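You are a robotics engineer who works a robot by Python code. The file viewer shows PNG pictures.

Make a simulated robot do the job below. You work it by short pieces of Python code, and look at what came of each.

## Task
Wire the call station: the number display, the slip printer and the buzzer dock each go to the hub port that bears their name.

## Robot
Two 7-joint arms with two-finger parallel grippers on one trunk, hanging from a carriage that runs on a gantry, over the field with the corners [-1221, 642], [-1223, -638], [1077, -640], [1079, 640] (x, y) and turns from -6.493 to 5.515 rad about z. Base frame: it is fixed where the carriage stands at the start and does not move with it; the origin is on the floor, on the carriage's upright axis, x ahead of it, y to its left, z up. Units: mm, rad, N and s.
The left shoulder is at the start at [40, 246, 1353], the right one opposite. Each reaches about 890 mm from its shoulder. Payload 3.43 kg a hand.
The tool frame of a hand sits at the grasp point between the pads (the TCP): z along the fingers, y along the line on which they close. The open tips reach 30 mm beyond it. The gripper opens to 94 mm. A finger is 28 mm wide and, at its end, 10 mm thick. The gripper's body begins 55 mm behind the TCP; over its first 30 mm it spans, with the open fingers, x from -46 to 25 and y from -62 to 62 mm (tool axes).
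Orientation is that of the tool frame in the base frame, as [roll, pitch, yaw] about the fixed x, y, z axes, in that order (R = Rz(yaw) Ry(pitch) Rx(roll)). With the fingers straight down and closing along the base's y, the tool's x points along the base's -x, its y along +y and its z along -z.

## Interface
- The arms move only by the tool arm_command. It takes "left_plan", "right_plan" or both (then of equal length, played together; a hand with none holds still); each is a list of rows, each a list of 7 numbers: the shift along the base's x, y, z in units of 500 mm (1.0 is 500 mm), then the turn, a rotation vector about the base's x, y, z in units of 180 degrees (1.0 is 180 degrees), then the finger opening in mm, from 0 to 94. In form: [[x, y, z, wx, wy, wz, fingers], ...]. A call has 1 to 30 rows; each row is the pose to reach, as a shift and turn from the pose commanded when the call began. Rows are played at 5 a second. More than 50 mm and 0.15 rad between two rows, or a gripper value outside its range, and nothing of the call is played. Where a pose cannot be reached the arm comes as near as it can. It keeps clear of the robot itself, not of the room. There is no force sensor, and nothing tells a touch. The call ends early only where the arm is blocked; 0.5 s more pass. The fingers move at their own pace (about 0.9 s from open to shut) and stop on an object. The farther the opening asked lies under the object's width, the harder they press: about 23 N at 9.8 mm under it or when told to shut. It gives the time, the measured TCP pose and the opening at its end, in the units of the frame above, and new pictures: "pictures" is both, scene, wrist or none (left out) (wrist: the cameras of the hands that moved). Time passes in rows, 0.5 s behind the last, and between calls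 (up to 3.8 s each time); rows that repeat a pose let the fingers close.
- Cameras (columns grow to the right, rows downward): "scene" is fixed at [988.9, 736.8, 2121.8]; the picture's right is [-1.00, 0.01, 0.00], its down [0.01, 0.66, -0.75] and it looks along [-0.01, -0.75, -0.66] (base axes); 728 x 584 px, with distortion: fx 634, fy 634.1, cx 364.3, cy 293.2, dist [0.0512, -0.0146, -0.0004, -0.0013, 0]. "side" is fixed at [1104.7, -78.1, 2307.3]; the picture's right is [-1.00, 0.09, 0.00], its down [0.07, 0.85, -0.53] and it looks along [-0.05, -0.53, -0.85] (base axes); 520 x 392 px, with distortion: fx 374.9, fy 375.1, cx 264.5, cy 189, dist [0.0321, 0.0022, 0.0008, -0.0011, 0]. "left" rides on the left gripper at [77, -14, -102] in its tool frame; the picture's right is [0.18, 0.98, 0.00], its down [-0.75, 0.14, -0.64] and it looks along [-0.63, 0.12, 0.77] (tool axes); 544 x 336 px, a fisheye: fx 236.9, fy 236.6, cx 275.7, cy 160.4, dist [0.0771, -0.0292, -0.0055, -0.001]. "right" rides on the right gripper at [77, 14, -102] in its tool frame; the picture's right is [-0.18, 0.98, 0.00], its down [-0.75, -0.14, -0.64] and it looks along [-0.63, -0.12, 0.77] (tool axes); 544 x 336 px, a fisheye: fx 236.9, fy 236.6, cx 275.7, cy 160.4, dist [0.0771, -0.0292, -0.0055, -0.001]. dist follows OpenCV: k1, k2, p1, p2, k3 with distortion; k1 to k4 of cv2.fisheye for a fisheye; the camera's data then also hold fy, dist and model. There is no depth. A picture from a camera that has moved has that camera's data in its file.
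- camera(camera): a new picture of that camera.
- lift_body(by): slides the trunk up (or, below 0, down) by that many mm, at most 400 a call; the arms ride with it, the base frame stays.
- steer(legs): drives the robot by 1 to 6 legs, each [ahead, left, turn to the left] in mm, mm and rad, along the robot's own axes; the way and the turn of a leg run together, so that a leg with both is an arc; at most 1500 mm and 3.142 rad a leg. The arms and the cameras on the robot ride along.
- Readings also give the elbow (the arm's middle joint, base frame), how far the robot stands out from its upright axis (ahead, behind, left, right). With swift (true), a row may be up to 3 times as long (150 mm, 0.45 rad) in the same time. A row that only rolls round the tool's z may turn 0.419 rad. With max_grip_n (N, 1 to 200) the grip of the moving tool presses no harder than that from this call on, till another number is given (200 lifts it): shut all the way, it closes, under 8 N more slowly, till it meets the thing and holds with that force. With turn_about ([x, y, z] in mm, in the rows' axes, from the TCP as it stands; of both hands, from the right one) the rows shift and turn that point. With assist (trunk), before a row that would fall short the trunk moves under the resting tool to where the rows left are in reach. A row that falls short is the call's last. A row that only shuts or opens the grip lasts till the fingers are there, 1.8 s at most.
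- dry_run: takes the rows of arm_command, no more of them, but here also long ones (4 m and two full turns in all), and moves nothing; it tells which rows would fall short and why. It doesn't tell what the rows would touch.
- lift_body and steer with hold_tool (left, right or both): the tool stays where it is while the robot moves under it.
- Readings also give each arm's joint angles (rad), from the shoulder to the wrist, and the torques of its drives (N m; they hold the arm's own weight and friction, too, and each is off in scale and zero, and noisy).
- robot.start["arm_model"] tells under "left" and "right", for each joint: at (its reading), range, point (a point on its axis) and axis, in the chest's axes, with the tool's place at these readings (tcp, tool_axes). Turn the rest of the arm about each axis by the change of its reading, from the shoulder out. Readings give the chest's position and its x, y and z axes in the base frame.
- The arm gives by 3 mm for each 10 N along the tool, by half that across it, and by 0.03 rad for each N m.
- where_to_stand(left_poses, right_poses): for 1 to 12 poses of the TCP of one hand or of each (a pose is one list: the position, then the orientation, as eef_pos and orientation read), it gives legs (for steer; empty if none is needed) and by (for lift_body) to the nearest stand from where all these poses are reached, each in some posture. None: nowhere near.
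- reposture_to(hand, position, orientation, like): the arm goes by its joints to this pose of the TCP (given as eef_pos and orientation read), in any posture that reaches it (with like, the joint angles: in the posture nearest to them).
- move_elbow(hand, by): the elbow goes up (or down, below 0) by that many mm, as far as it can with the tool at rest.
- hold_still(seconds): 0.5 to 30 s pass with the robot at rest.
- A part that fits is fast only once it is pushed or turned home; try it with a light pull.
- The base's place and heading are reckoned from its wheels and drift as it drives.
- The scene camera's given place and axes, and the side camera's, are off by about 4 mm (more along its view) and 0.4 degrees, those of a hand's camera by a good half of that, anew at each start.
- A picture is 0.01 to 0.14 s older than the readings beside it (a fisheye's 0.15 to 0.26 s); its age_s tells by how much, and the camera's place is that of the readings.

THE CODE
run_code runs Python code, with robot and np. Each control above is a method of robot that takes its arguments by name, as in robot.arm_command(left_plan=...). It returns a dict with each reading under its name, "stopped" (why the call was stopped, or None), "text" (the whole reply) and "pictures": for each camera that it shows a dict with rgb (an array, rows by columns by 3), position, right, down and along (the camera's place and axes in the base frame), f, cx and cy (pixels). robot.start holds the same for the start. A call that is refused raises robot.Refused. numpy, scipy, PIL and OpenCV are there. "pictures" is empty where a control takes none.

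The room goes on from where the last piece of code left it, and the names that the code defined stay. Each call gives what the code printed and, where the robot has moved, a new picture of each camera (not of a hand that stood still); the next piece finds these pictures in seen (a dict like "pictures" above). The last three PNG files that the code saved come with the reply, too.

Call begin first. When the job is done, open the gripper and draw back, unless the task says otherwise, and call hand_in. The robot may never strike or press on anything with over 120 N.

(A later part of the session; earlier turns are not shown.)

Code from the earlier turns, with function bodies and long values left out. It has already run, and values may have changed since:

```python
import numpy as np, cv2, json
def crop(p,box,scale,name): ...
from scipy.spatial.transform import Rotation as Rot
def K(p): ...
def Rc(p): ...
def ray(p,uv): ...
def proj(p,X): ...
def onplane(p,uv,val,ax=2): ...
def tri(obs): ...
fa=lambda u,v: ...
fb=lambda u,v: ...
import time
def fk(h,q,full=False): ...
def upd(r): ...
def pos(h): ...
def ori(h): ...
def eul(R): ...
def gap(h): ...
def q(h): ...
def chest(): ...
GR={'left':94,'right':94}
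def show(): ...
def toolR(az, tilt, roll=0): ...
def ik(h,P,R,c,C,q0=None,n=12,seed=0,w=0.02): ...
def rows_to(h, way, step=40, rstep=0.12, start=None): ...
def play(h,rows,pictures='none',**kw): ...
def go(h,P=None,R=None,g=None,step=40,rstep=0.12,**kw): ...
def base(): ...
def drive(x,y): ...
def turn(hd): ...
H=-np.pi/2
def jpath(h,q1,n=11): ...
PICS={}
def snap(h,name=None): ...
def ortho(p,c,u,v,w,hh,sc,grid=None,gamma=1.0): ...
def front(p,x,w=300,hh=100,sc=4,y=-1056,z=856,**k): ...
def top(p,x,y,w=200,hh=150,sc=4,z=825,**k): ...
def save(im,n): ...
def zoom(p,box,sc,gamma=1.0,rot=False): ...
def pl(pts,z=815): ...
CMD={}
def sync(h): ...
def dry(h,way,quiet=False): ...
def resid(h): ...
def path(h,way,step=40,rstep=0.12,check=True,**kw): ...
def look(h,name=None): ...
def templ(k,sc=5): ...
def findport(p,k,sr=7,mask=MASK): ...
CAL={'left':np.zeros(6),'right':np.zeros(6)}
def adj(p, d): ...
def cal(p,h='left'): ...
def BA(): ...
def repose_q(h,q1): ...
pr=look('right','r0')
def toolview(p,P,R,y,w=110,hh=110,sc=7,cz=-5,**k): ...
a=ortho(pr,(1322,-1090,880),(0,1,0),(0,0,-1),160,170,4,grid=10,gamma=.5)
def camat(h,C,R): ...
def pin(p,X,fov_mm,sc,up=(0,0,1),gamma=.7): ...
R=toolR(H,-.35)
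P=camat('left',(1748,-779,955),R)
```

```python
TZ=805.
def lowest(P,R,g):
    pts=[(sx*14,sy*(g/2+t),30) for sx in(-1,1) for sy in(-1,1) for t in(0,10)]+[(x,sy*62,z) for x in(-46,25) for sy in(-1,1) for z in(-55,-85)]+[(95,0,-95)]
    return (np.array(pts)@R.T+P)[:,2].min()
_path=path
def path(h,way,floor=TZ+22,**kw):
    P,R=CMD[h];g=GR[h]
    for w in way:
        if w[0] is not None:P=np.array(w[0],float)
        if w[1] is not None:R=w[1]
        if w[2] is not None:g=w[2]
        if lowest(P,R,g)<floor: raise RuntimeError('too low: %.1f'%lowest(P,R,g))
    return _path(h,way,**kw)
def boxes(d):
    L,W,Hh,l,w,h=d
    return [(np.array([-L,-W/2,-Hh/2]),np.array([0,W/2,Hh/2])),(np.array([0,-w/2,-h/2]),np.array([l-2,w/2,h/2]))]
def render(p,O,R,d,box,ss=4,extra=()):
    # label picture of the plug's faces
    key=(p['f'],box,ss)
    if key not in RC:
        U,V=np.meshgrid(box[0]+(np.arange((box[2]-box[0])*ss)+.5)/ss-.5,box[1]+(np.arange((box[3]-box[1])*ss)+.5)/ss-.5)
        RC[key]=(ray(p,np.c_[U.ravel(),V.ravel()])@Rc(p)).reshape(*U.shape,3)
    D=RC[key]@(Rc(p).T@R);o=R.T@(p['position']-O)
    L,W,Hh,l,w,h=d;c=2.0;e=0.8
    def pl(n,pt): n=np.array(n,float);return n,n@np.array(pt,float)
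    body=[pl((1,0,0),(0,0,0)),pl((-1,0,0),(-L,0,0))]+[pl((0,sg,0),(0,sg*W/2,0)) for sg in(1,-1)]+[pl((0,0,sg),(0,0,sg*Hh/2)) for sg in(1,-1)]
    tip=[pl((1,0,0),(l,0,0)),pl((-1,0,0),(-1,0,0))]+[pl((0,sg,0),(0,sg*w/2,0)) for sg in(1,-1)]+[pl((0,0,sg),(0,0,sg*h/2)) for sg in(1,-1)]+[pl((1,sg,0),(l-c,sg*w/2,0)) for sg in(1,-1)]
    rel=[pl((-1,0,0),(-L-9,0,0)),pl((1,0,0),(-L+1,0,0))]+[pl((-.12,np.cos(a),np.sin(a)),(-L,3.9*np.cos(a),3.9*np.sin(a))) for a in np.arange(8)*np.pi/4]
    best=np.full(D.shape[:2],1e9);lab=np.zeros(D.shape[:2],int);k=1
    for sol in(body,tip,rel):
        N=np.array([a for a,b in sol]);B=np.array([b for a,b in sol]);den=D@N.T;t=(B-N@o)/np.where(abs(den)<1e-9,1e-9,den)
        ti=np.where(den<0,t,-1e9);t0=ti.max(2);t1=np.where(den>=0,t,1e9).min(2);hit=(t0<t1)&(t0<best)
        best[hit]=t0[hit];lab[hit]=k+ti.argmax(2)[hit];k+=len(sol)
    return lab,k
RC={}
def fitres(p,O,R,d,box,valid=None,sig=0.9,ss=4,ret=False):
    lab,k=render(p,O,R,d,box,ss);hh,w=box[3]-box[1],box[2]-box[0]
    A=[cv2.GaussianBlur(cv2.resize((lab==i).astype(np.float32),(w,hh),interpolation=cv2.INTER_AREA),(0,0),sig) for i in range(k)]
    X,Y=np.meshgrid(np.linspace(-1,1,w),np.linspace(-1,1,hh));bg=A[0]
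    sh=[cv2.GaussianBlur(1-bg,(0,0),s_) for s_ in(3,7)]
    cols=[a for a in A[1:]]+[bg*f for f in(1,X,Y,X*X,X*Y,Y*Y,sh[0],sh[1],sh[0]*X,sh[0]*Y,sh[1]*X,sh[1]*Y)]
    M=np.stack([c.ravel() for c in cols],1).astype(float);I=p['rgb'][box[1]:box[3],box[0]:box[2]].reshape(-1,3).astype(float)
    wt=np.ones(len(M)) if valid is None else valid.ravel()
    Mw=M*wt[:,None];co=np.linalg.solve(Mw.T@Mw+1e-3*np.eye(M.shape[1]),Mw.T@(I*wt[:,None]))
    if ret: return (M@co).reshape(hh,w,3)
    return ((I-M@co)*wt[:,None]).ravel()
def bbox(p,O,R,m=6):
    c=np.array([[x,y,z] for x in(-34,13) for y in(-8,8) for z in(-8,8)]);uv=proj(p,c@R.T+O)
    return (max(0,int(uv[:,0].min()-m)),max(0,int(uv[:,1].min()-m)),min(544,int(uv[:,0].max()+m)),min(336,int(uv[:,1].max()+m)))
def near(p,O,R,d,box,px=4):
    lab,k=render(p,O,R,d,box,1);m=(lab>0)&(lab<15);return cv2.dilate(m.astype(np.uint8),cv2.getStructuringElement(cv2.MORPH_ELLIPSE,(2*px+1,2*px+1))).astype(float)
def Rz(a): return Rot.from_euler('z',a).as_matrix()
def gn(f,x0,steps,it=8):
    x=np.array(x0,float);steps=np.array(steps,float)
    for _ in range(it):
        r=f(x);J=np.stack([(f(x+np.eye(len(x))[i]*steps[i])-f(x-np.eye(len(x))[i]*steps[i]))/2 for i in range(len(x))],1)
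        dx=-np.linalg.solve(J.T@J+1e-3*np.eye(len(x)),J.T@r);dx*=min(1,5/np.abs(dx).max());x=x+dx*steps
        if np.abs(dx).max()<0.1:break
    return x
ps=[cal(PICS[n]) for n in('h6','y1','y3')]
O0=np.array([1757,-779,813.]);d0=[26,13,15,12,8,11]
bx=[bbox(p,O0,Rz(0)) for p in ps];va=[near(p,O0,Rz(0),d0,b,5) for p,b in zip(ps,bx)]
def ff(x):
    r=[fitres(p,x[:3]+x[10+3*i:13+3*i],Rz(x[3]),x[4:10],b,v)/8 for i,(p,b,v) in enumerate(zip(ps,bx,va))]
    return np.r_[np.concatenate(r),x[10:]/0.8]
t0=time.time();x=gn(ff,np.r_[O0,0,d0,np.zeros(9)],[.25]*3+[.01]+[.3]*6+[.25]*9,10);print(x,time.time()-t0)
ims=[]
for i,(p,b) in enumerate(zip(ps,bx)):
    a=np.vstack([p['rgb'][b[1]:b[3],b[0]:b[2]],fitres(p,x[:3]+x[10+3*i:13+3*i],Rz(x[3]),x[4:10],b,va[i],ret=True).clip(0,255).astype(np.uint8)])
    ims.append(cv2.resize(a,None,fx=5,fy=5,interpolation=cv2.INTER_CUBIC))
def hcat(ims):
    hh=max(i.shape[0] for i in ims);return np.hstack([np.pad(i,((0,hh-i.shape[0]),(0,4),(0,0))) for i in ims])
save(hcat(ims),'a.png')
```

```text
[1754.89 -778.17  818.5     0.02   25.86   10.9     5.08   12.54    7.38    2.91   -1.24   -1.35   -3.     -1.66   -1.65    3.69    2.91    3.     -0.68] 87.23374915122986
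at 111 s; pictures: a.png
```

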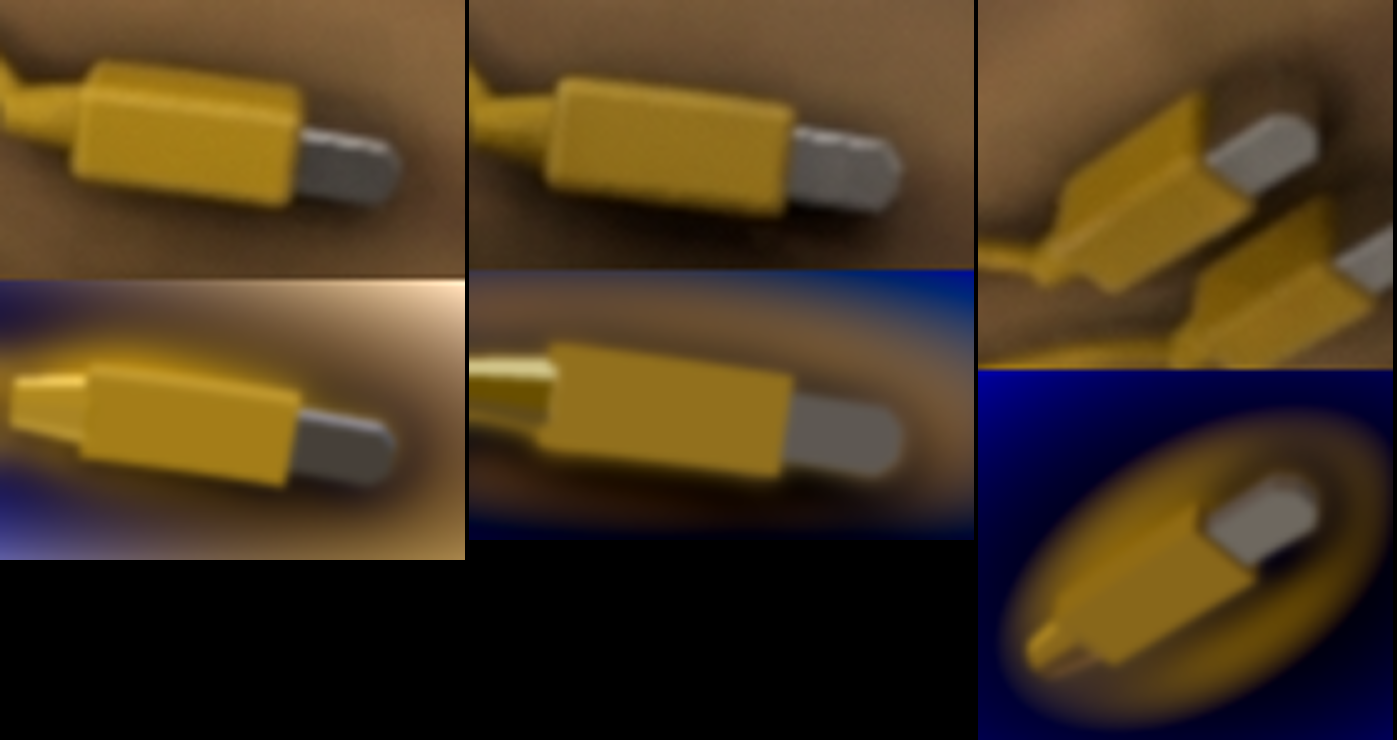

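```python
a=top(cal(PICS['y1']),1748,-779,56,32,12,z=820,grid=5,gamma=.6)
b=top(cal(PICS['h6']),1748,-779,56,32,12,z=820,grid=5,gamma=.6)
c=front(cal(PICS['y2']),1748,56,32,12,y=-773,z=814,grid=5,gamma=.6)
d=front(cal(PICS['y3']),1748,56,32,12,y=-773,z=814,grid=5,gamma=.6)
e=top(cal(PICS['y2']),1748,-779,56,32,12,z=820,grid=5,gamma=.6)
f=top(cal(PICS['y3']),1748,-779,56,32,12,z=820,grid=5,gamma=.6)
save(np.vstack([np.hstack([a,b]),np.hstack([e,f]),np.hstack([c,d])]),'a.png')
```

```text
at 111 s; pictures: a.png
```

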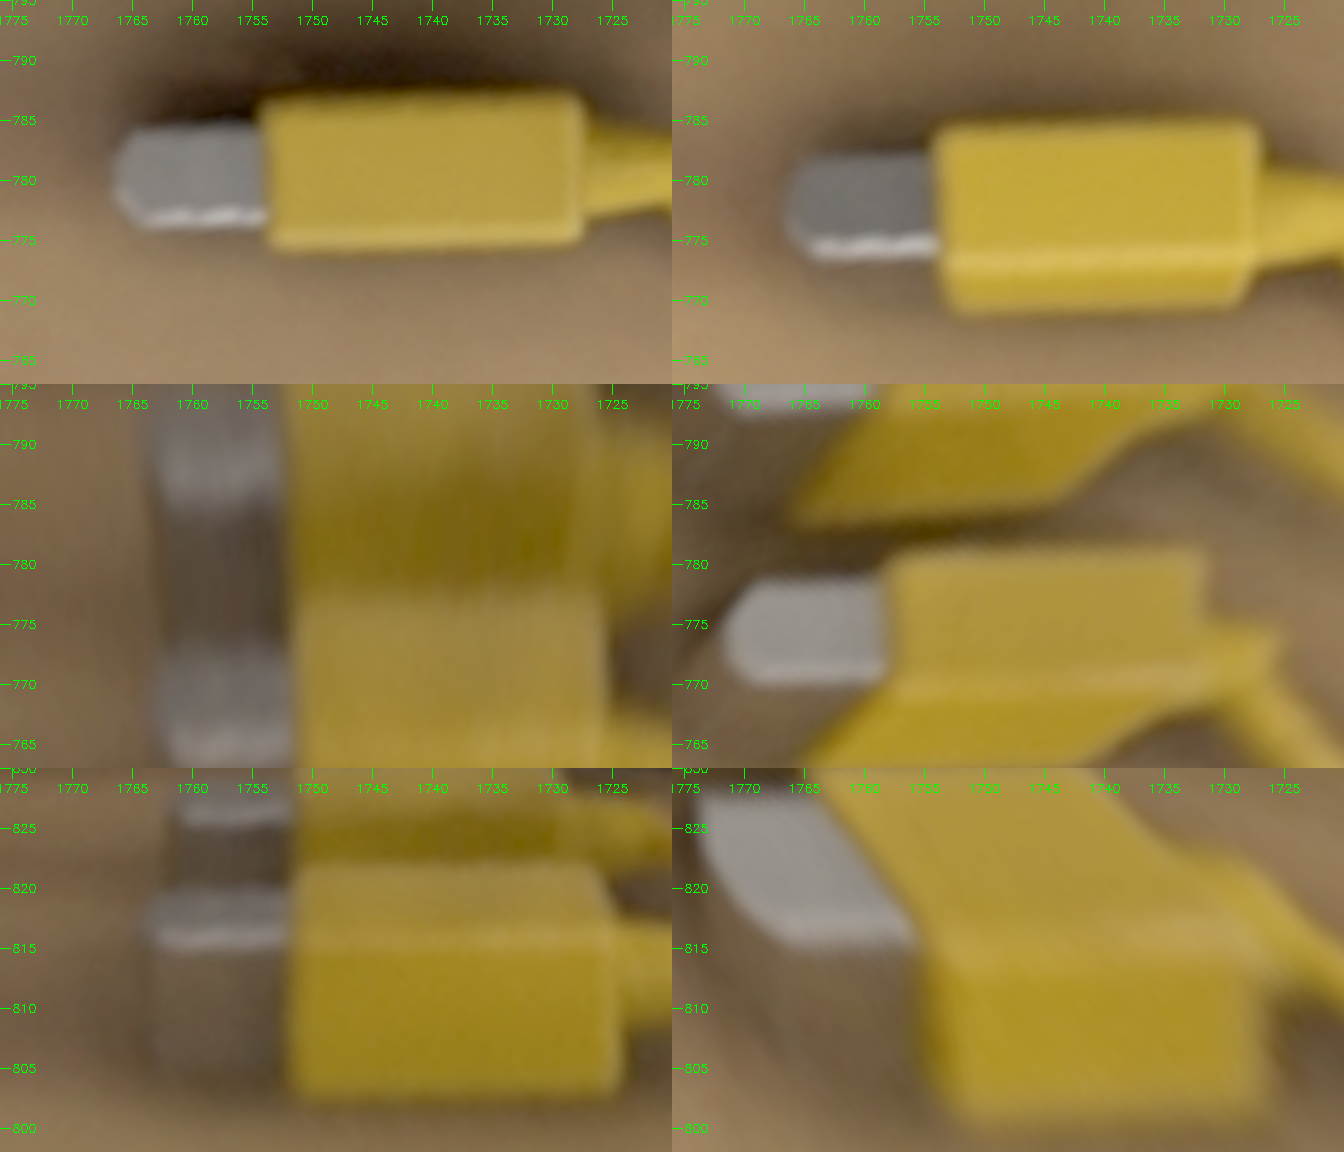

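```python
TZ=801.5
def plugR(az,pitch=0,roll=0): return Rz(az)@Rot.from_euler('y',-pitch).as_matrix()@Rot.from_euler('x',roll).as_matrix()
for az,pit in[(-np.pi,0),(-np.pi,0.35),(-np.pi+.4,0.35),(-np.pi-.3,.35)]:
    F=plugR(az,pit);O=np.array([1430,-900,950.]);print('==',az,pit)
    RL=F@toolR(0,.4);PL=O-F[:,0]*22-RL[:,2]*18
    for x in ik('left',PL,RL,*chest(),q0=q('left'),n=4)[:2]:print('L',x)
    RR=F@toolR(np.pi,np.pi/2);PR=O+F[:,0]*33
    for x in ik('right',PR,RR,*chest(),q0=q('right'),n=4)[:2]:print('R',x)
```

```text
== -3.141592653589793 0
L (np.float64(0.39495337937814945), array([ 0.85,  1.5 , -1.25,  2.11, -1.07,  0.12,  0.43]), array([1661.5 , -650.44, 1313.74]))
R (np.float64(0.4622010311569534), array([ 0.39,  0.06, -1.35,  1.4 , -0.11,  0.19,  0.37]), array([ 859.39, -836.05, 1029.36]))
== -3.141592653589793 0.35
L (np.float64(0.5444031722371574), array([ 0.63,  1.5 , -1.15,  1.89, -0.92,  0.52,  0.23]), array([1660.83, -645.78, 1306.03]))
R (np.float64(0.4673028518918829), array([ 0.51,  0.07, -1.37,  1.58, -0.28, -0.3 ,  0.54]), array([ 861.98, -871.64, 1047.28]))
== -2.741592653589793 0.35
L (np.float64(0.4255300546350034), array([ 0.22,  1.71, -1.03,  2.09, -0.35,  0.38,  0.64]), array([1660.59, -615.52, 1365.33]))
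R (np.float64(0.39322819653316676), array([ 0.79, -0.01, -1.44,  1.32, -0.58,  0.15,  0.62]), array([ 896.02, -941.11, 1106.47]))
== -3.441592653589793 0.35
L (np.float64(0.3337917240159971), array([ 1.24,  1.34, -1.73,  1.76, -1.13,  0.59, -0.03]), array([1654.66, -706.26, 1301.43]))
L (np.float64(0.12669983843685162), array([-1.03,  2.12,  0.11,  1.84, -0.36,  0.77,  0.3 ]), array([1627.55, -779.52, 1408.46]))
R (np.float64(0.4288404324320215), array([ 0.33,  0.03, -1.42,  1.64,  0.13, -0.5 ,  0.34]), array([ 868.62, -814.52, 1021.92]))
R (np.float64(0.4277517586730532), array([ 0.67,  0.03, -1.77,  1.63,  0.31, -0.56,  0.71]), array([ 879.69, -906.34, 1072.52]))
at 111 s; pictures: none, as the robot has not moved
```

```python
path('left',[((1755,-800,900),toolR(H-.6,.3),60),((1740,-900,900),toolR(-1.0,.1),40),((1765,-1000,870),toolR(-.26,.1),36)]);look('left','b4');show()
save(np.vstack([np.hstack([top(cal(PICS[n]),1772,-1002,64,40,10,z=815.5,grid=5,gamma=.6) for n in nn]) for nn in(('b1','b2'),('b3','b4'))]),'a.png')
```

```text
left [1764.5 -999.8  868.7] [-3.14  0.1   2.88] gap 36.6 q [ 0.61  1.02 -0.56  0.85 -1.26 -0.47  2.27] elb [1616.2, -742.0, 1200.1]
right [1271.9 -901.1  957.9] [3.14 0.7  3.14] gap 93.9 q [ 1.03  0.23 -1.67  1.93 -0.72 -0.59  1.36] elb [821.5, -994.8, 1170.2]
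base [1072.0, -632.2, -1.449] chest [1073.3, -634.2, 1341.5] out [496.0, 94.0, 714.0, 353.0] t 115.9
at 116 s; pictures: scene, left, side, a.png
```

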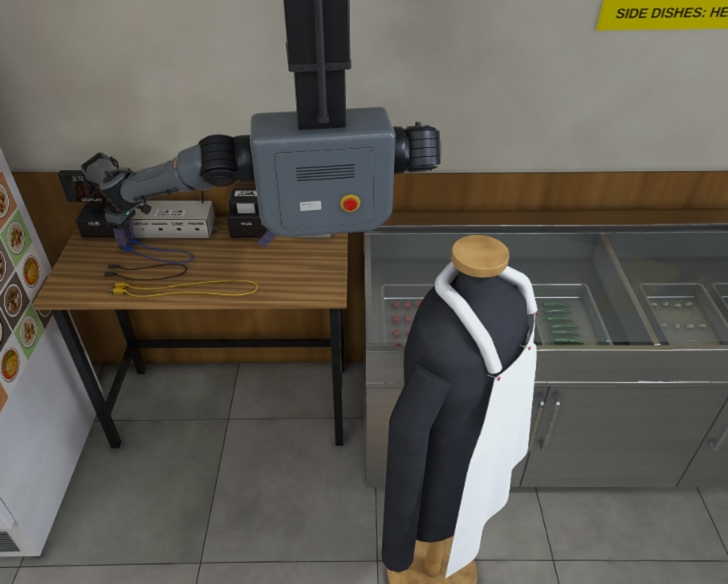

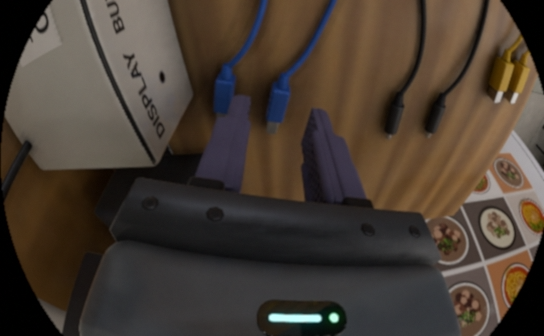

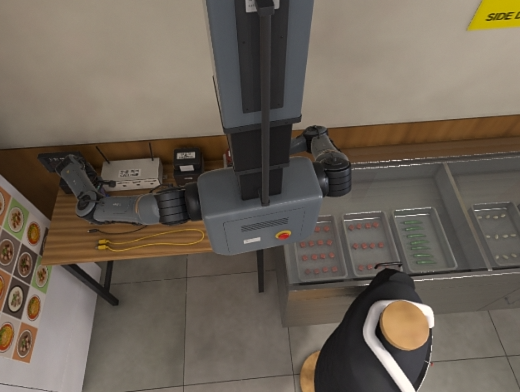

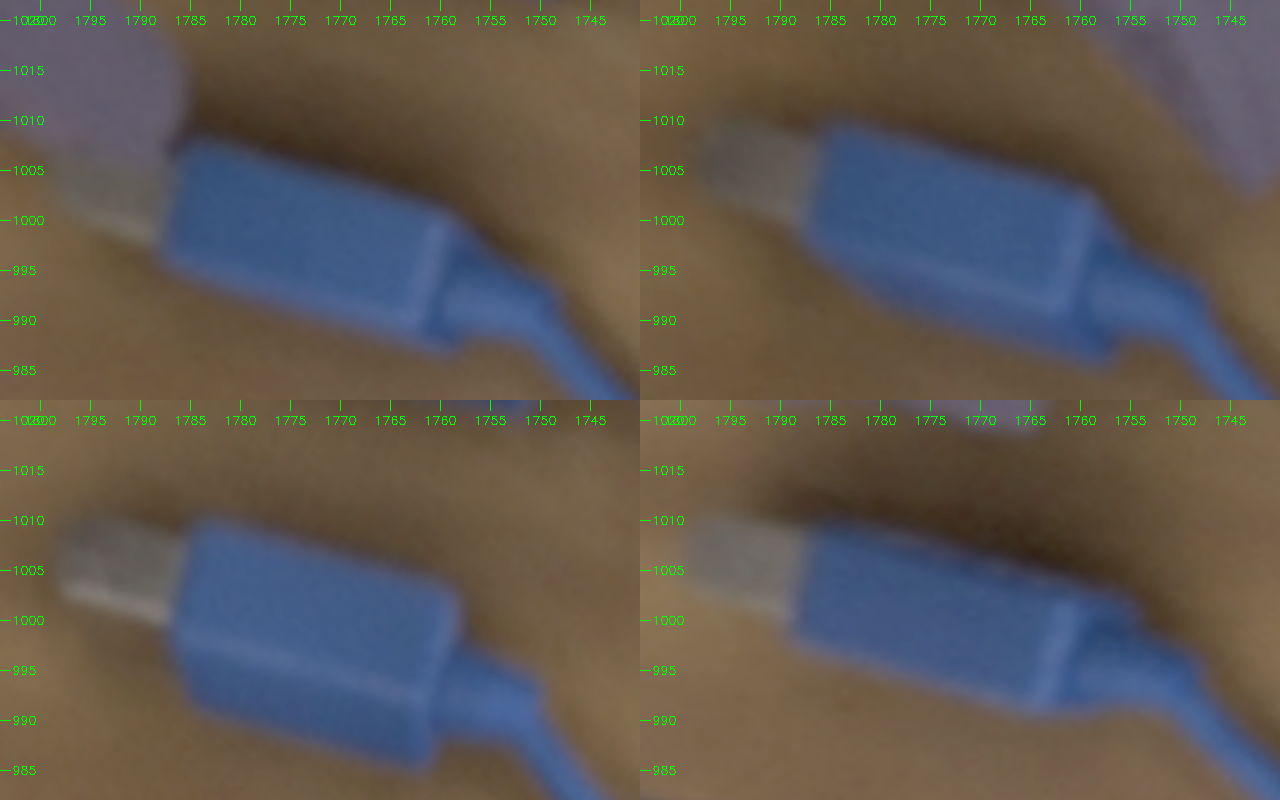

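```python
def pickpose(xy,az,tilt,back,zlow):
    R=toolR(az,tilt);f=np.array([np.cos(az),np.sin(az),0])
    tipc=np.r_[xy,zlow+14*np.sin(tilt)]-f*back
    return tipc-R[:,2]*30,R
P,R=pickpose((1786.8,-1003.6),-0.264,0.1,21,804.5);print(P)
path('left',[(P+[0,0,25],R,25)]);path('left',[(P+[0,0,6],R,25)],floor=803,step=10)
p=look('left','b5');print(resid('left'))
save(zoom(p,(215,50,335,170),7,.6),'a.png')
```

```text
[1763.64 -997.34  835.75]
[ 0.76  0.24 -0.95 -0.83 -0.81  4.35]
at 118 s; pictures: scene, left, side, a.png
```

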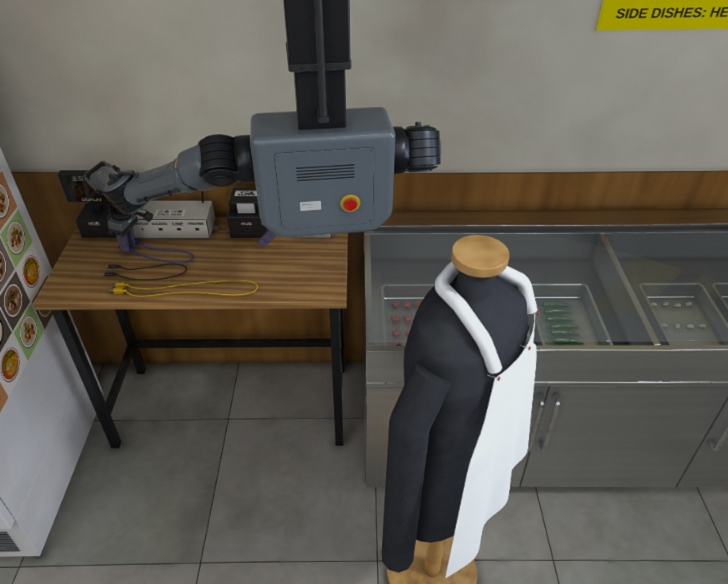

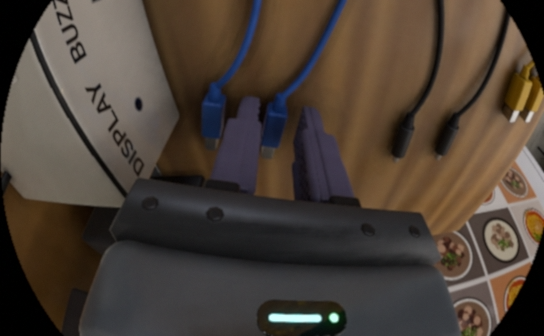

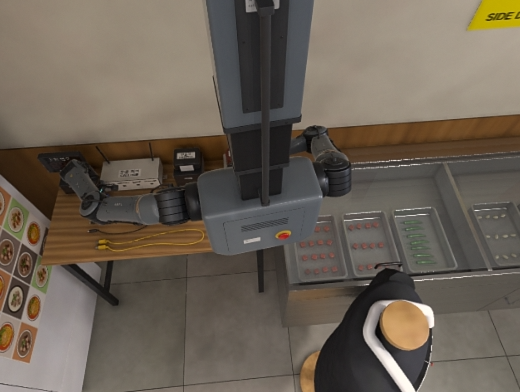

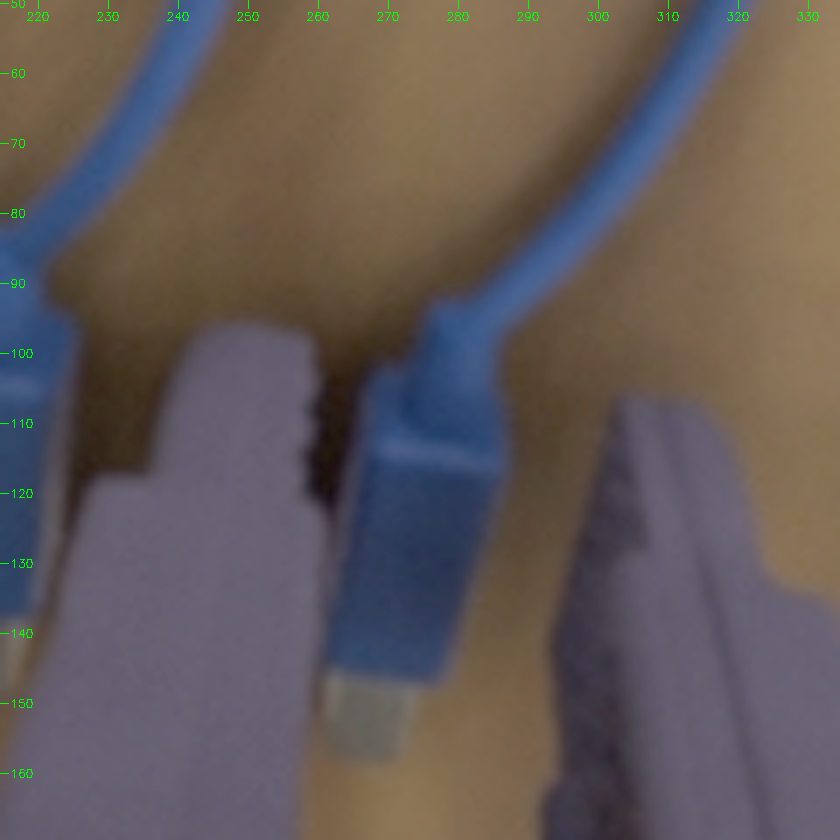

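```python
def grip(h,g,n=3,**kw):
    r=upd(robot.arm_command(**{h+'_plan':[[0,0,0,0,0,0,float(g)]]*n},**kw));GR[h]=g;return r
P=P+R[:,1]*-1.0
path('left',[(P,R,25)],floor=803,step=5);print(resid('left'))
grip('left',0);p1=look('left','b6');print(gap('left'),resid('left'))
path('left',[(P+[0,0,50],R,0)],step=15);p2=look('left','b7');print(gap('left'),resid('left'))
save(hcat([zoom(p,(235,60,325,180),7,.6) for p in(p1,p2)]),'a.png')
```

```text
[ 0.52 -0.6  -0.95  0.05 -2.08  2.47]
12.1 [ 0.52 -0.6  -0.95  0.05 -2.08  4.47]
12.1 [ 0.42  0.3   0.05  0.05 -2.08  4.47]
at 122 s; pictures: scene, left, side, a.png
```

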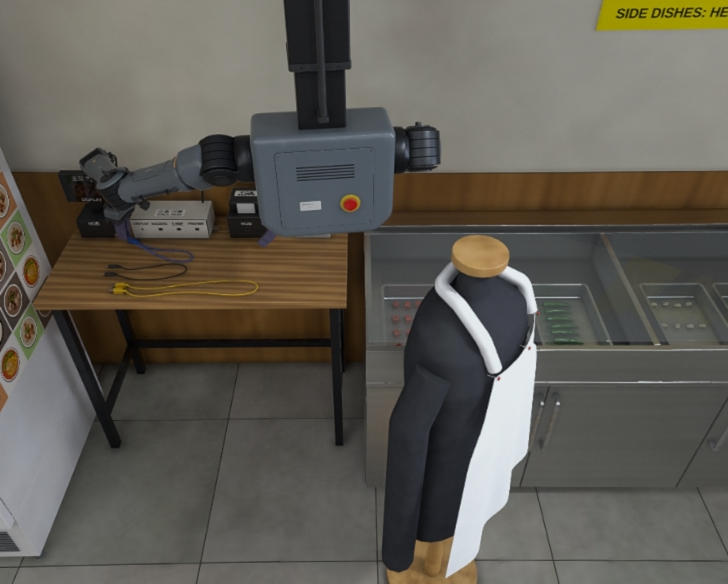

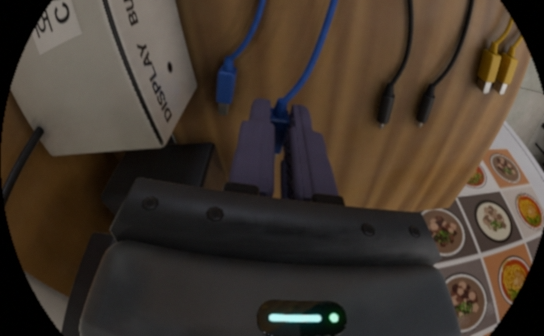

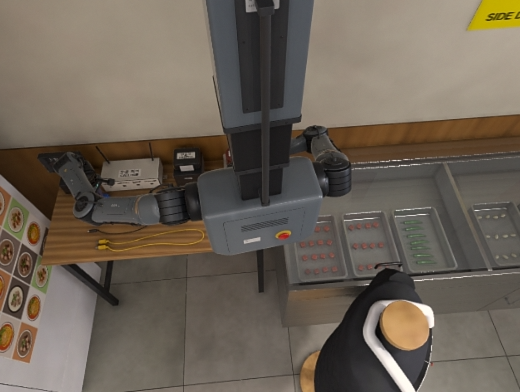

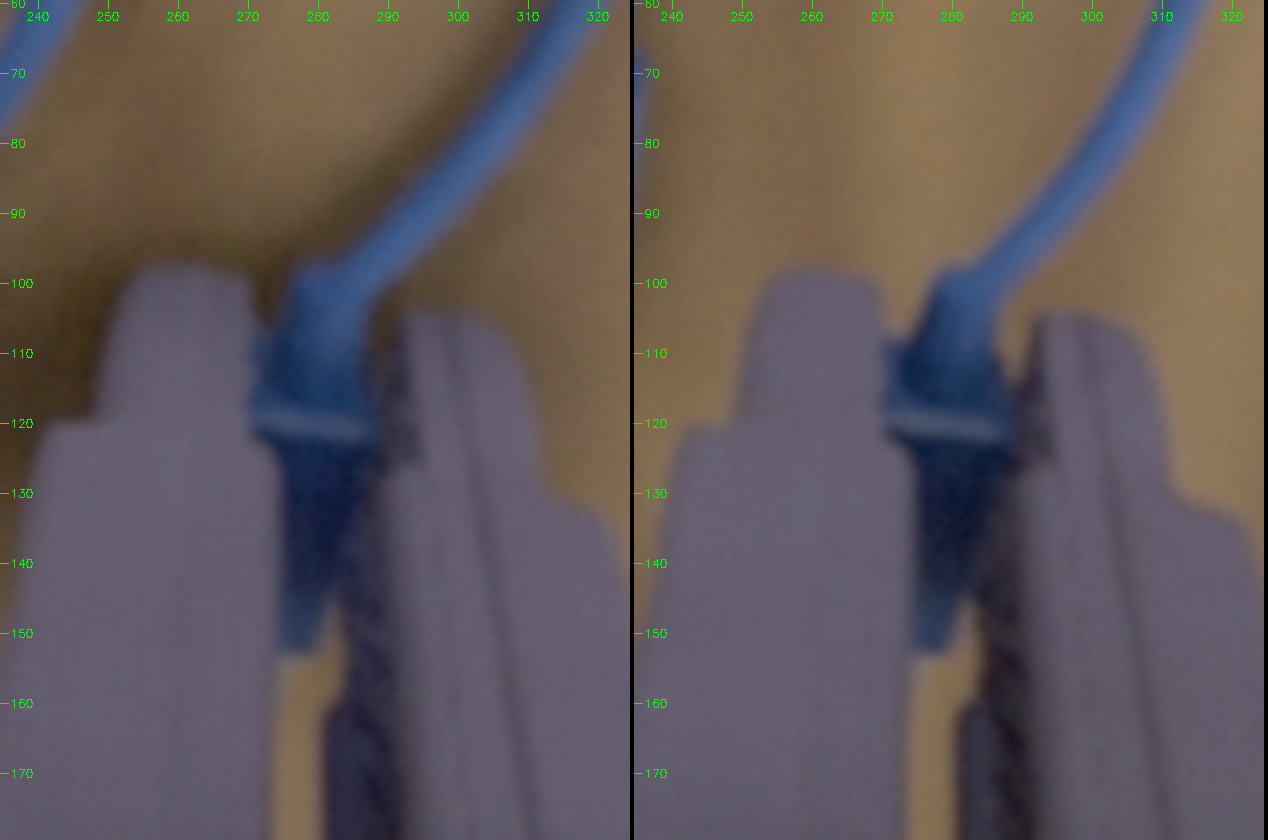

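```python
HOLD={}
HOLD['left']=(R.T@(np.array([1786.8,-1003.6,809])-P)*[1,0,1],R.T@plugR(-0.264));print(HOLD)
def handfor(h,O,F):
    o,T=HOLD[h];R=F@T.T;return np.array(O,float)-R@o,R
def plugnow(h,meas=False):
    P,R=(pos(h),ori(h)) if meas else CMD[h];o,T=HOLD[h];return P+R@o,R@T
path('left',[(*handfor('left',(1720,-950,880),plugR(-.7)),0),(*handfor('left',(1580,-930,915),plugR(H,.2)),0)],step=25,rstep=.1)
path('right',[((1350,-905,940),toolR(0,.7),94)])
path('left',[(*handfor('left',(1425,-915,895),plugR(H,.2)),0)],step=25);show()
pr=look('right','r1')
save(toolview(pr,pos('left'),ori('left'),-6,w=90,hh=70,sc=12,cz=20,gamma=.6),'a.png')
```

```text
{'left': (array([-21.2 ,   0.  ,  29.01]), array([[-1. ,  0. , -0.1],
       [ 0. ,  1. ,  0. ],
       [ 0.1, -0. , -1. ]]))}
left [1425.9 -887.3  917.8] [-3.14  0.3   1.57] gap 12.1 q [-0.01  1.36 -0.62  2.35 -0.91 -0.74  1.99] elb [1651.3, -630.8, 1253.2]
right [1351.6 -905.5  939.8] [3.14 0.7  3.14] gap 93.9 q [ 1.01  0.   -1.67  1.65 -0.69 -0.55  1.32] elb [894.3, -983.0, 1160.4]
base [1072.0, -632.2, -1.449] chest [1073.6, -634.9, 1343.0] out [398.0, 94.0, 651.0, 304.0] t 128.4
at 129 s; pictures: scene, right, left, side, a.png
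```

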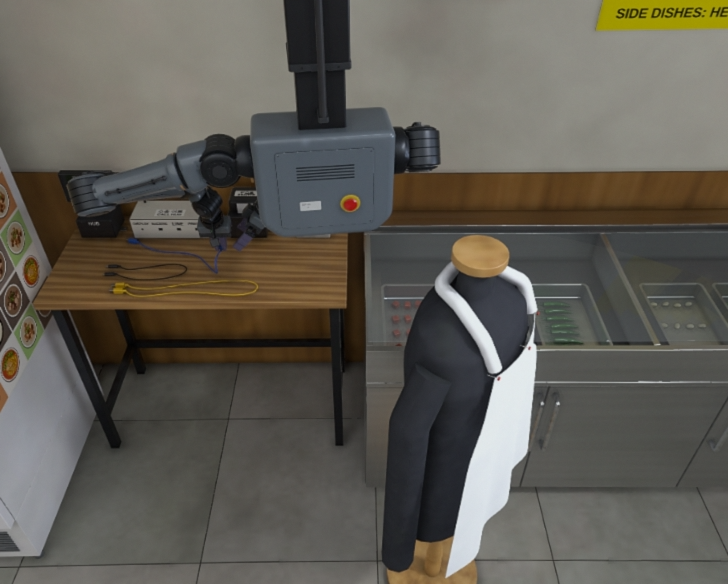

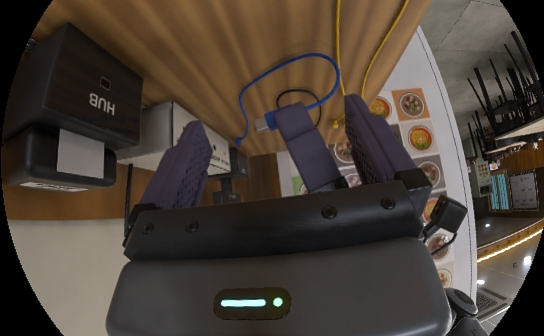

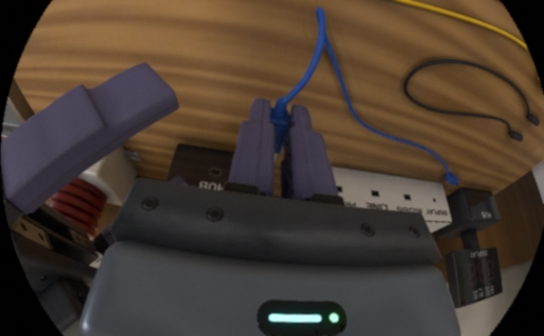

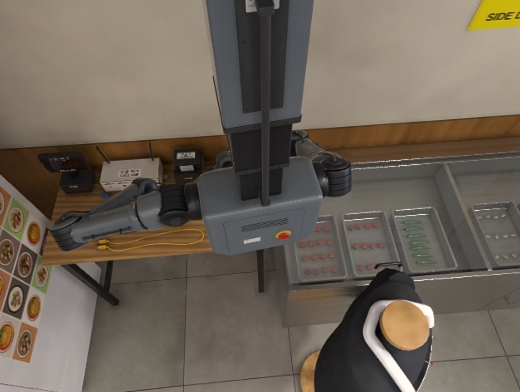

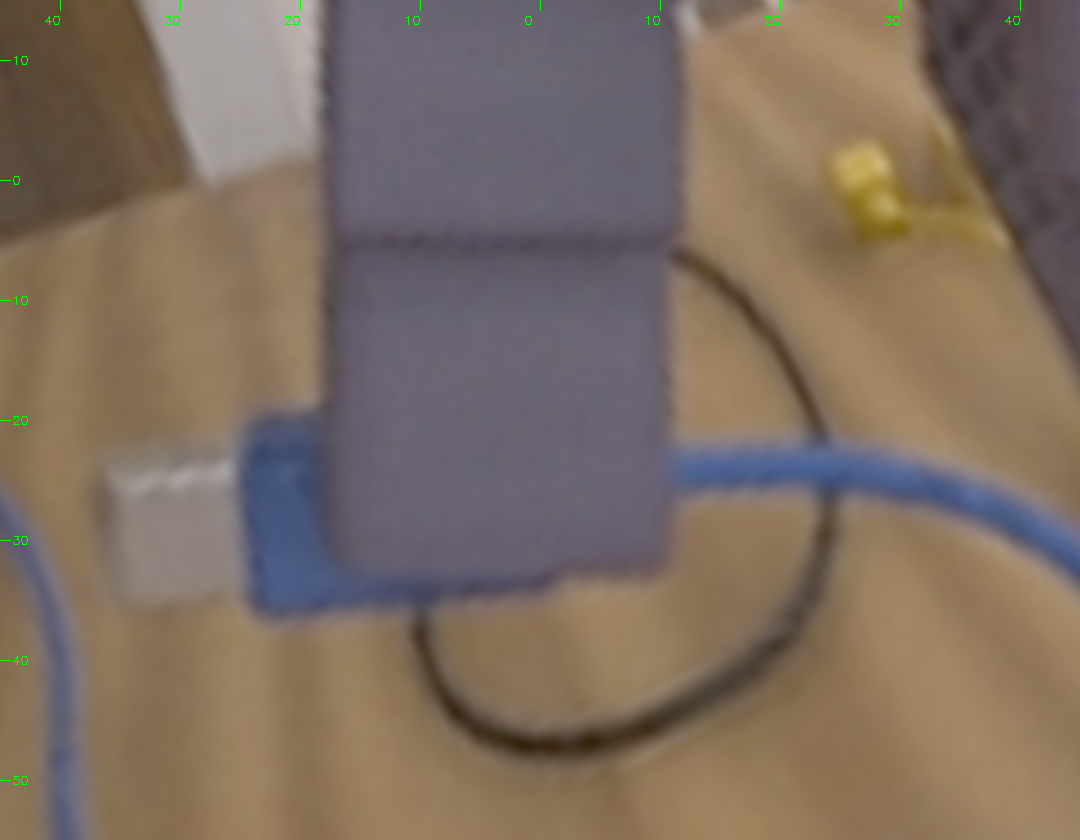

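```python
OH=np.array([1450,-900,945.]);FH=plugR(-np.pi,.35)
def rpose(O,F,d): return O+F[:,0]*(33+d),F@toolR(np.pi,np.pi/2)
path('right',[((1310,-900,975),toolR(0,.9),60),(*rpose(OH,FH,70),26)])
path('left',[(*handfor('left',(1460,-905,930),plugR(-2.3,.3)),0),(*handfor('left',OH,FH),0)],step=25,rstep=.1)
path('right',[(*rpose(OH,FH,25),26)],step=15);show()
pr=look('right','r2');pL=look('left','l2');print(resid('left'),resid('right'))
save(hcat([zoom(pr,(210,60,330,200),6,.6),zoom(pL,(220,70,340,210),6,.6)]),'a.png')
```

```text
left [1480.7 -900.1  960.9] [-3.14  0.45  0.01] gap 12.1 q [-0.05  1.44 -0.3   2.01 -1.17  0.17  0.3 ] elb [1656.0, -632.0, 1288.4]
right [1397.8 -898.4  965. ] [-3.13  1.22 -3.13] gap 26.2 q [ 0.82  0.08 -1.73  1.61 -0.02 -0.28  0.85] elb [866.0, -949.9, 1106.2]
base [1072.0, -632.2, -1.449] chest [1073.0, -634.9, 1342.2] out [374.0, 94.0, 654.0, 314.0] t 135.2
[-1.01 -0.3   0.1   2.33  0.01  3.87] [ 0.18  1.2   0.31 -2.59 -2.21 -0.54]
at 136 s; pictures: scene, right, left, side, a.png
```

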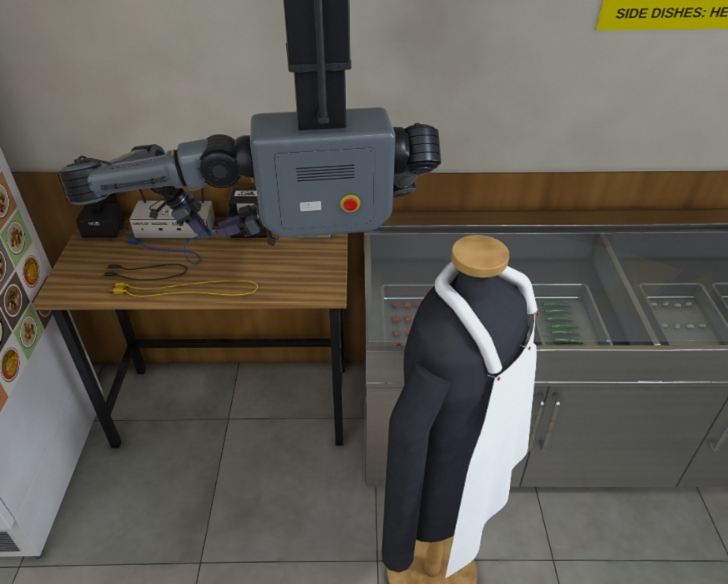

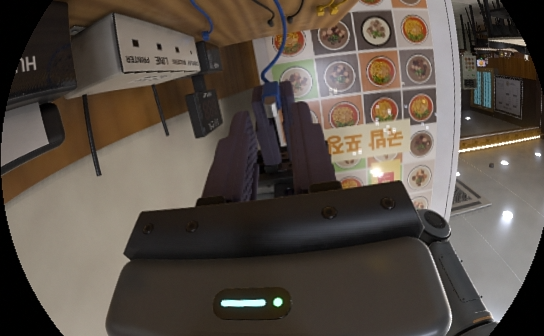

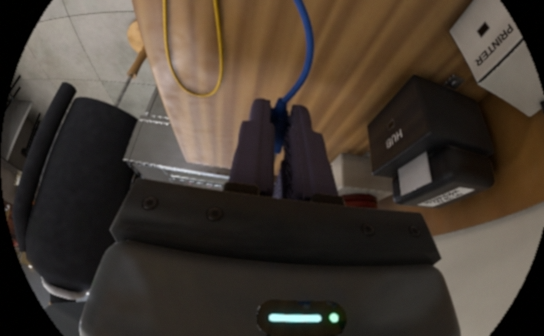

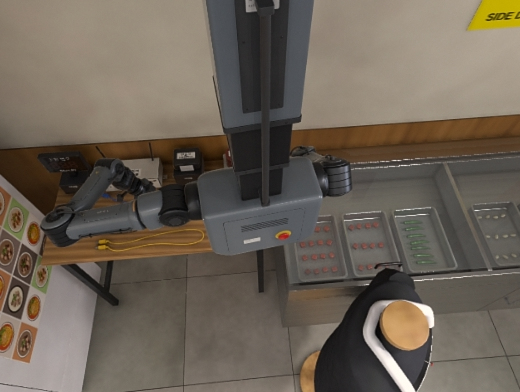

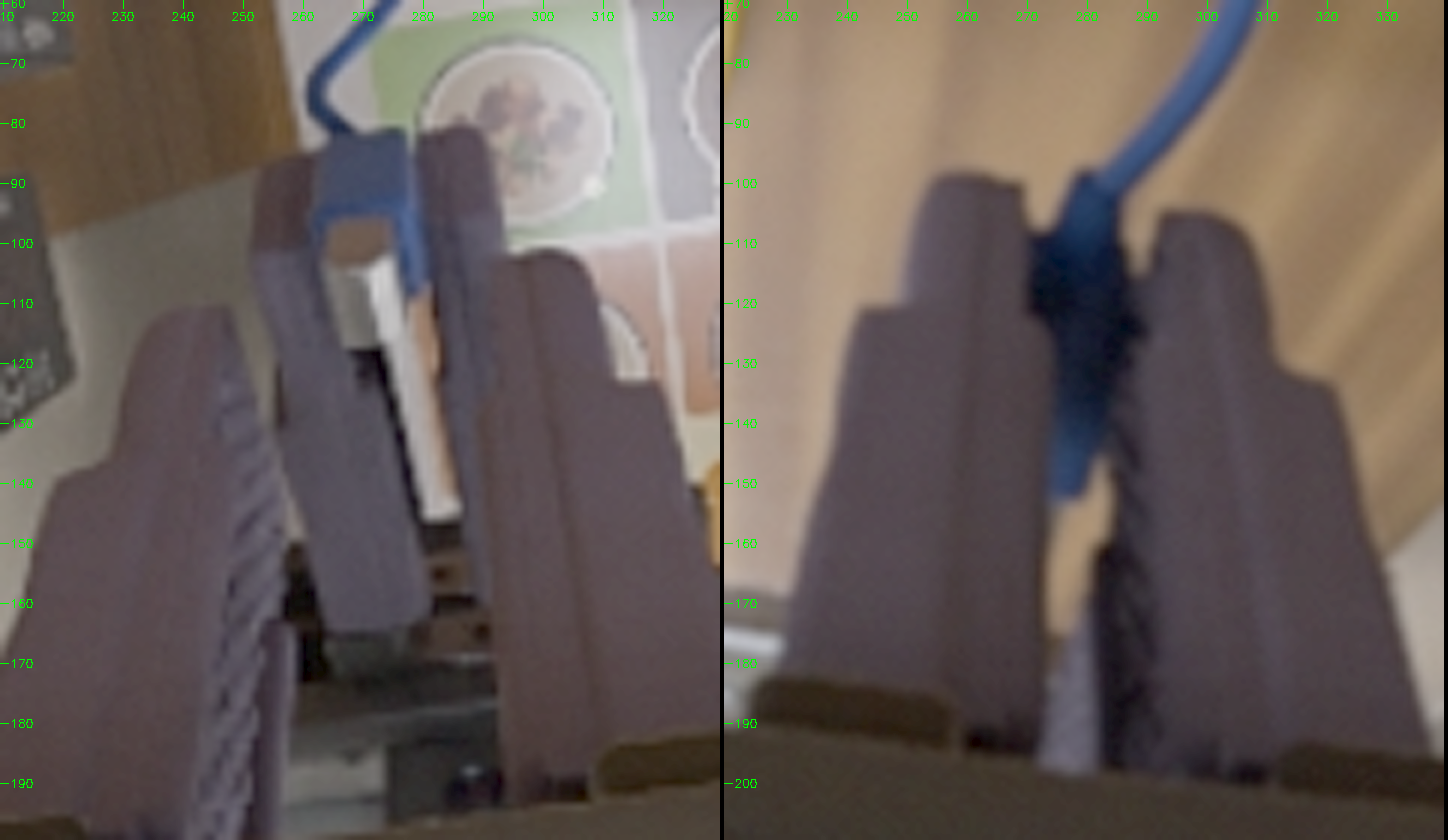

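```python
DIM=[27.5,13,14.5,12.5,8.2,11.7]
def boxedges(lo,hi):
    c=np.array([[x,y,z] for x in(lo[0],hi[0]) for y in(lo[1],hi[1]) for z in(lo[2],hi[2])],float)
    return [(c[i],c[j]) for i in range(8) for j in range(i) if bin(i^j).count('1')==1]
def plugedges(O,F,d=DIM):
    L,W,Hh,l,w,h=d;E=boxedges((-L,-W/2,-Hh/2),(0,W/2,Hh/2))+boxedges((0,-w/2,-h/2),(l-2.3,w/2,h/2))+boxedges((l-.01,-w/2+2,-h/2),(l,w/2-2,h/2))
    return [(O+F@a,O+F@b) for a,b in E]
def fingeredges(P,R,g):
    E=boxedges((-14,g/2,0),(14,g/2+10,30))+boxedges((-14,-g/2-10,0),(14,-g/2,30));return [(P+R@a,P+R@b) for a,b in E]
def overlay(p,box,sc,sets,gamma=.6):
    im=zoom(p,box,sc,gamma)
    for E,col in sets:
        for a,b in E:
            uv=(proj(p,np.linspace(a,b,5))-box[:2]+.5)*sc
            cv2.polylines(im,[np.round(uv*16).astype(np.int32)],False,col,1,cv2.LINE_AA,4)
    return im
def own(p,h):
    # the camera placed by the TCP reading and the nominal mount
    o=dict(p);R=p['R'];sg=1 if h=='left' else -1
    o['position']=p['tcp']+R@np.array([77,-14*sg,-102.]);M=MOUNT[h]
    o['right'],o['down'],o['along']=(R@M).T;return adj(o,CAL[h])
MOUNT={}
for h in('left','right'):
    L_=[p for n,p in PICS.items() if (n[0]=='r')==(h=='right')]
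    MOUNT[h]=Rot.from_matrix([p['R'].T@Rc(p) for p in L_]).mean().as_matrix()
    a=np.array([p['R'].T@(p['position']-p['tcp']) for p in L_]);print(h,a.mean(0),a.std(0),len(a))
prr=own(pr,'right');pll=own(pL,'left')
save(hcat([overlay(prr,(220,70,320,160),8,[(plugedges(*plugnow('left',1)),(255,255,0)),(fingeredges(pos('right'),ori('right'),gap('right')),(255,0,0)),(fingeredges(pos('left'),ori('left'),13),(0,255,255))]),
 overlay(pll,(235,85,325,175),8,[(plugedges(*plugnow('left',1)),(255,255,0)),(fingeredges(pos('left'),ori('left'),13),(0,255,255))])]),'a.png')
dry('right',[(*rpose(OH,FH,0),26)])
```

```text
left [  77.39  -14.14 -102.39] [1.07 1.04 0.85] 37
right [  75.66   14.3  -102.77] [1.09 0.87 0.4 ] 3
every row is in reach
at 136 s; pictures: scene, side, a.png
```

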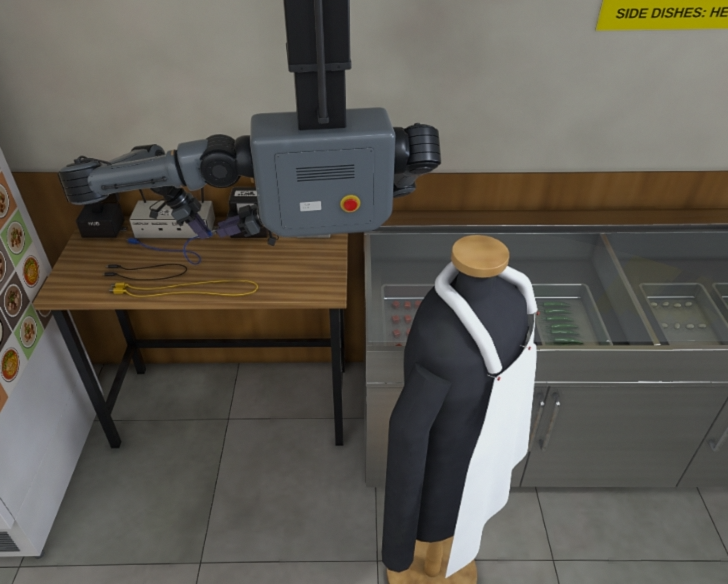

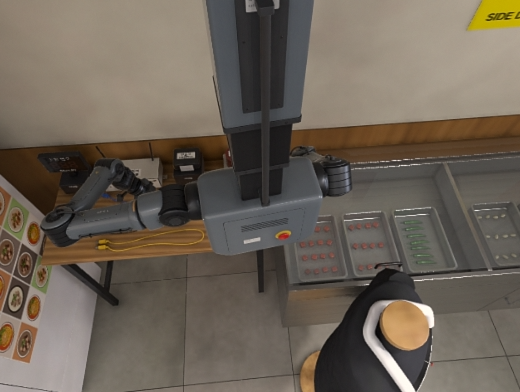

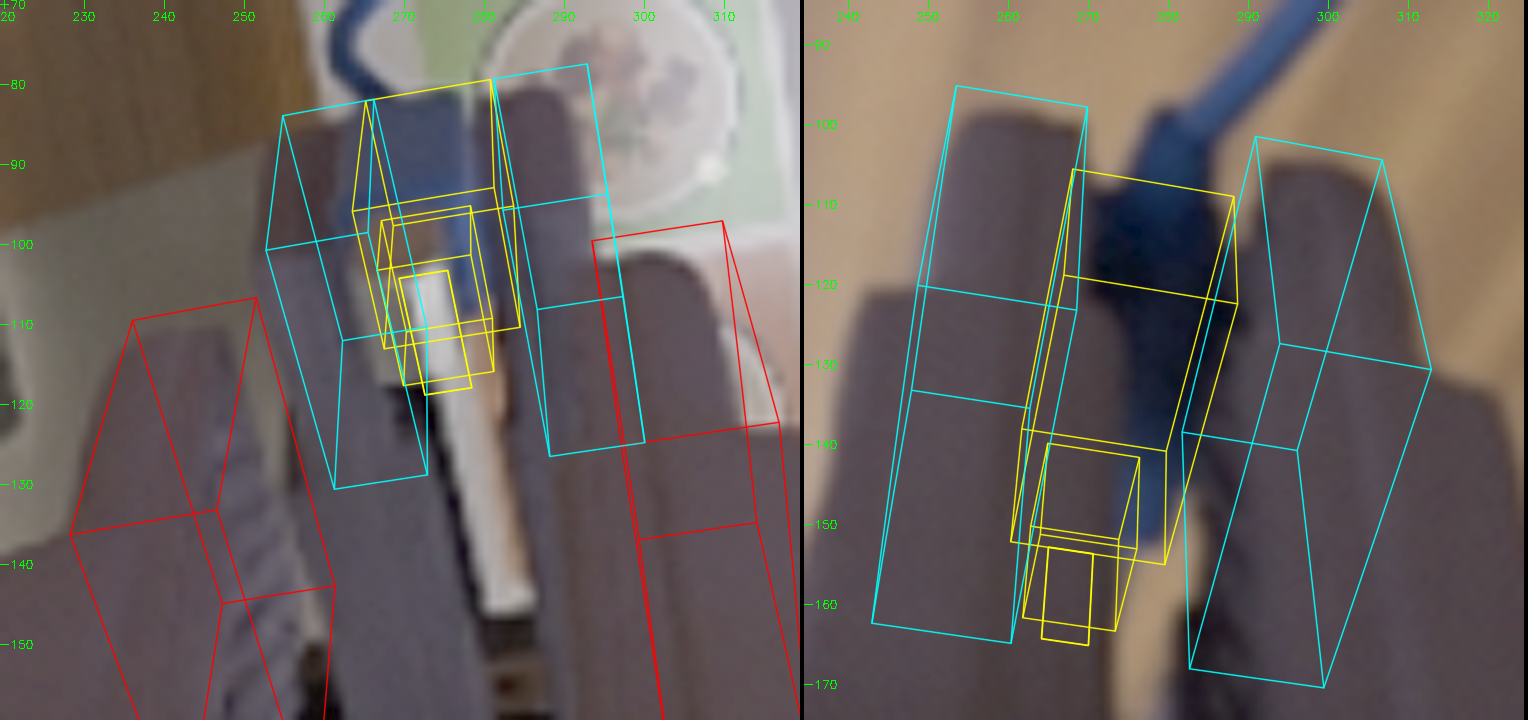

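```python
path('right',[(*rpose(OH,FH,0),22)],step=8)
pr=look('right','r3');print(resid('left'),resid('right'))
CAL['right']=np.array([1.4,-1.2,0,0,0,0])
def rview(pr,h='left'):
    return overlay(own(pr,'right'),(225,80,315,170),8,[(plugedges(*plugnow(h,1)),(255,255,0)),(fingeredges(pos('right'),ori('right'),gap('right')+.8),(255,0,0))])
save(hcat([rview(pr),zoom(pr,(225,80,315,170),8,.6)]),'a.png')
```

```text
[-1.01 -0.3   0.    2.33  0.01  3.87] [ 0.7   0.6   1.38 -2.59 -2.21 -0.54]
at 138 s; pictures: scene, right, side, a.png
```

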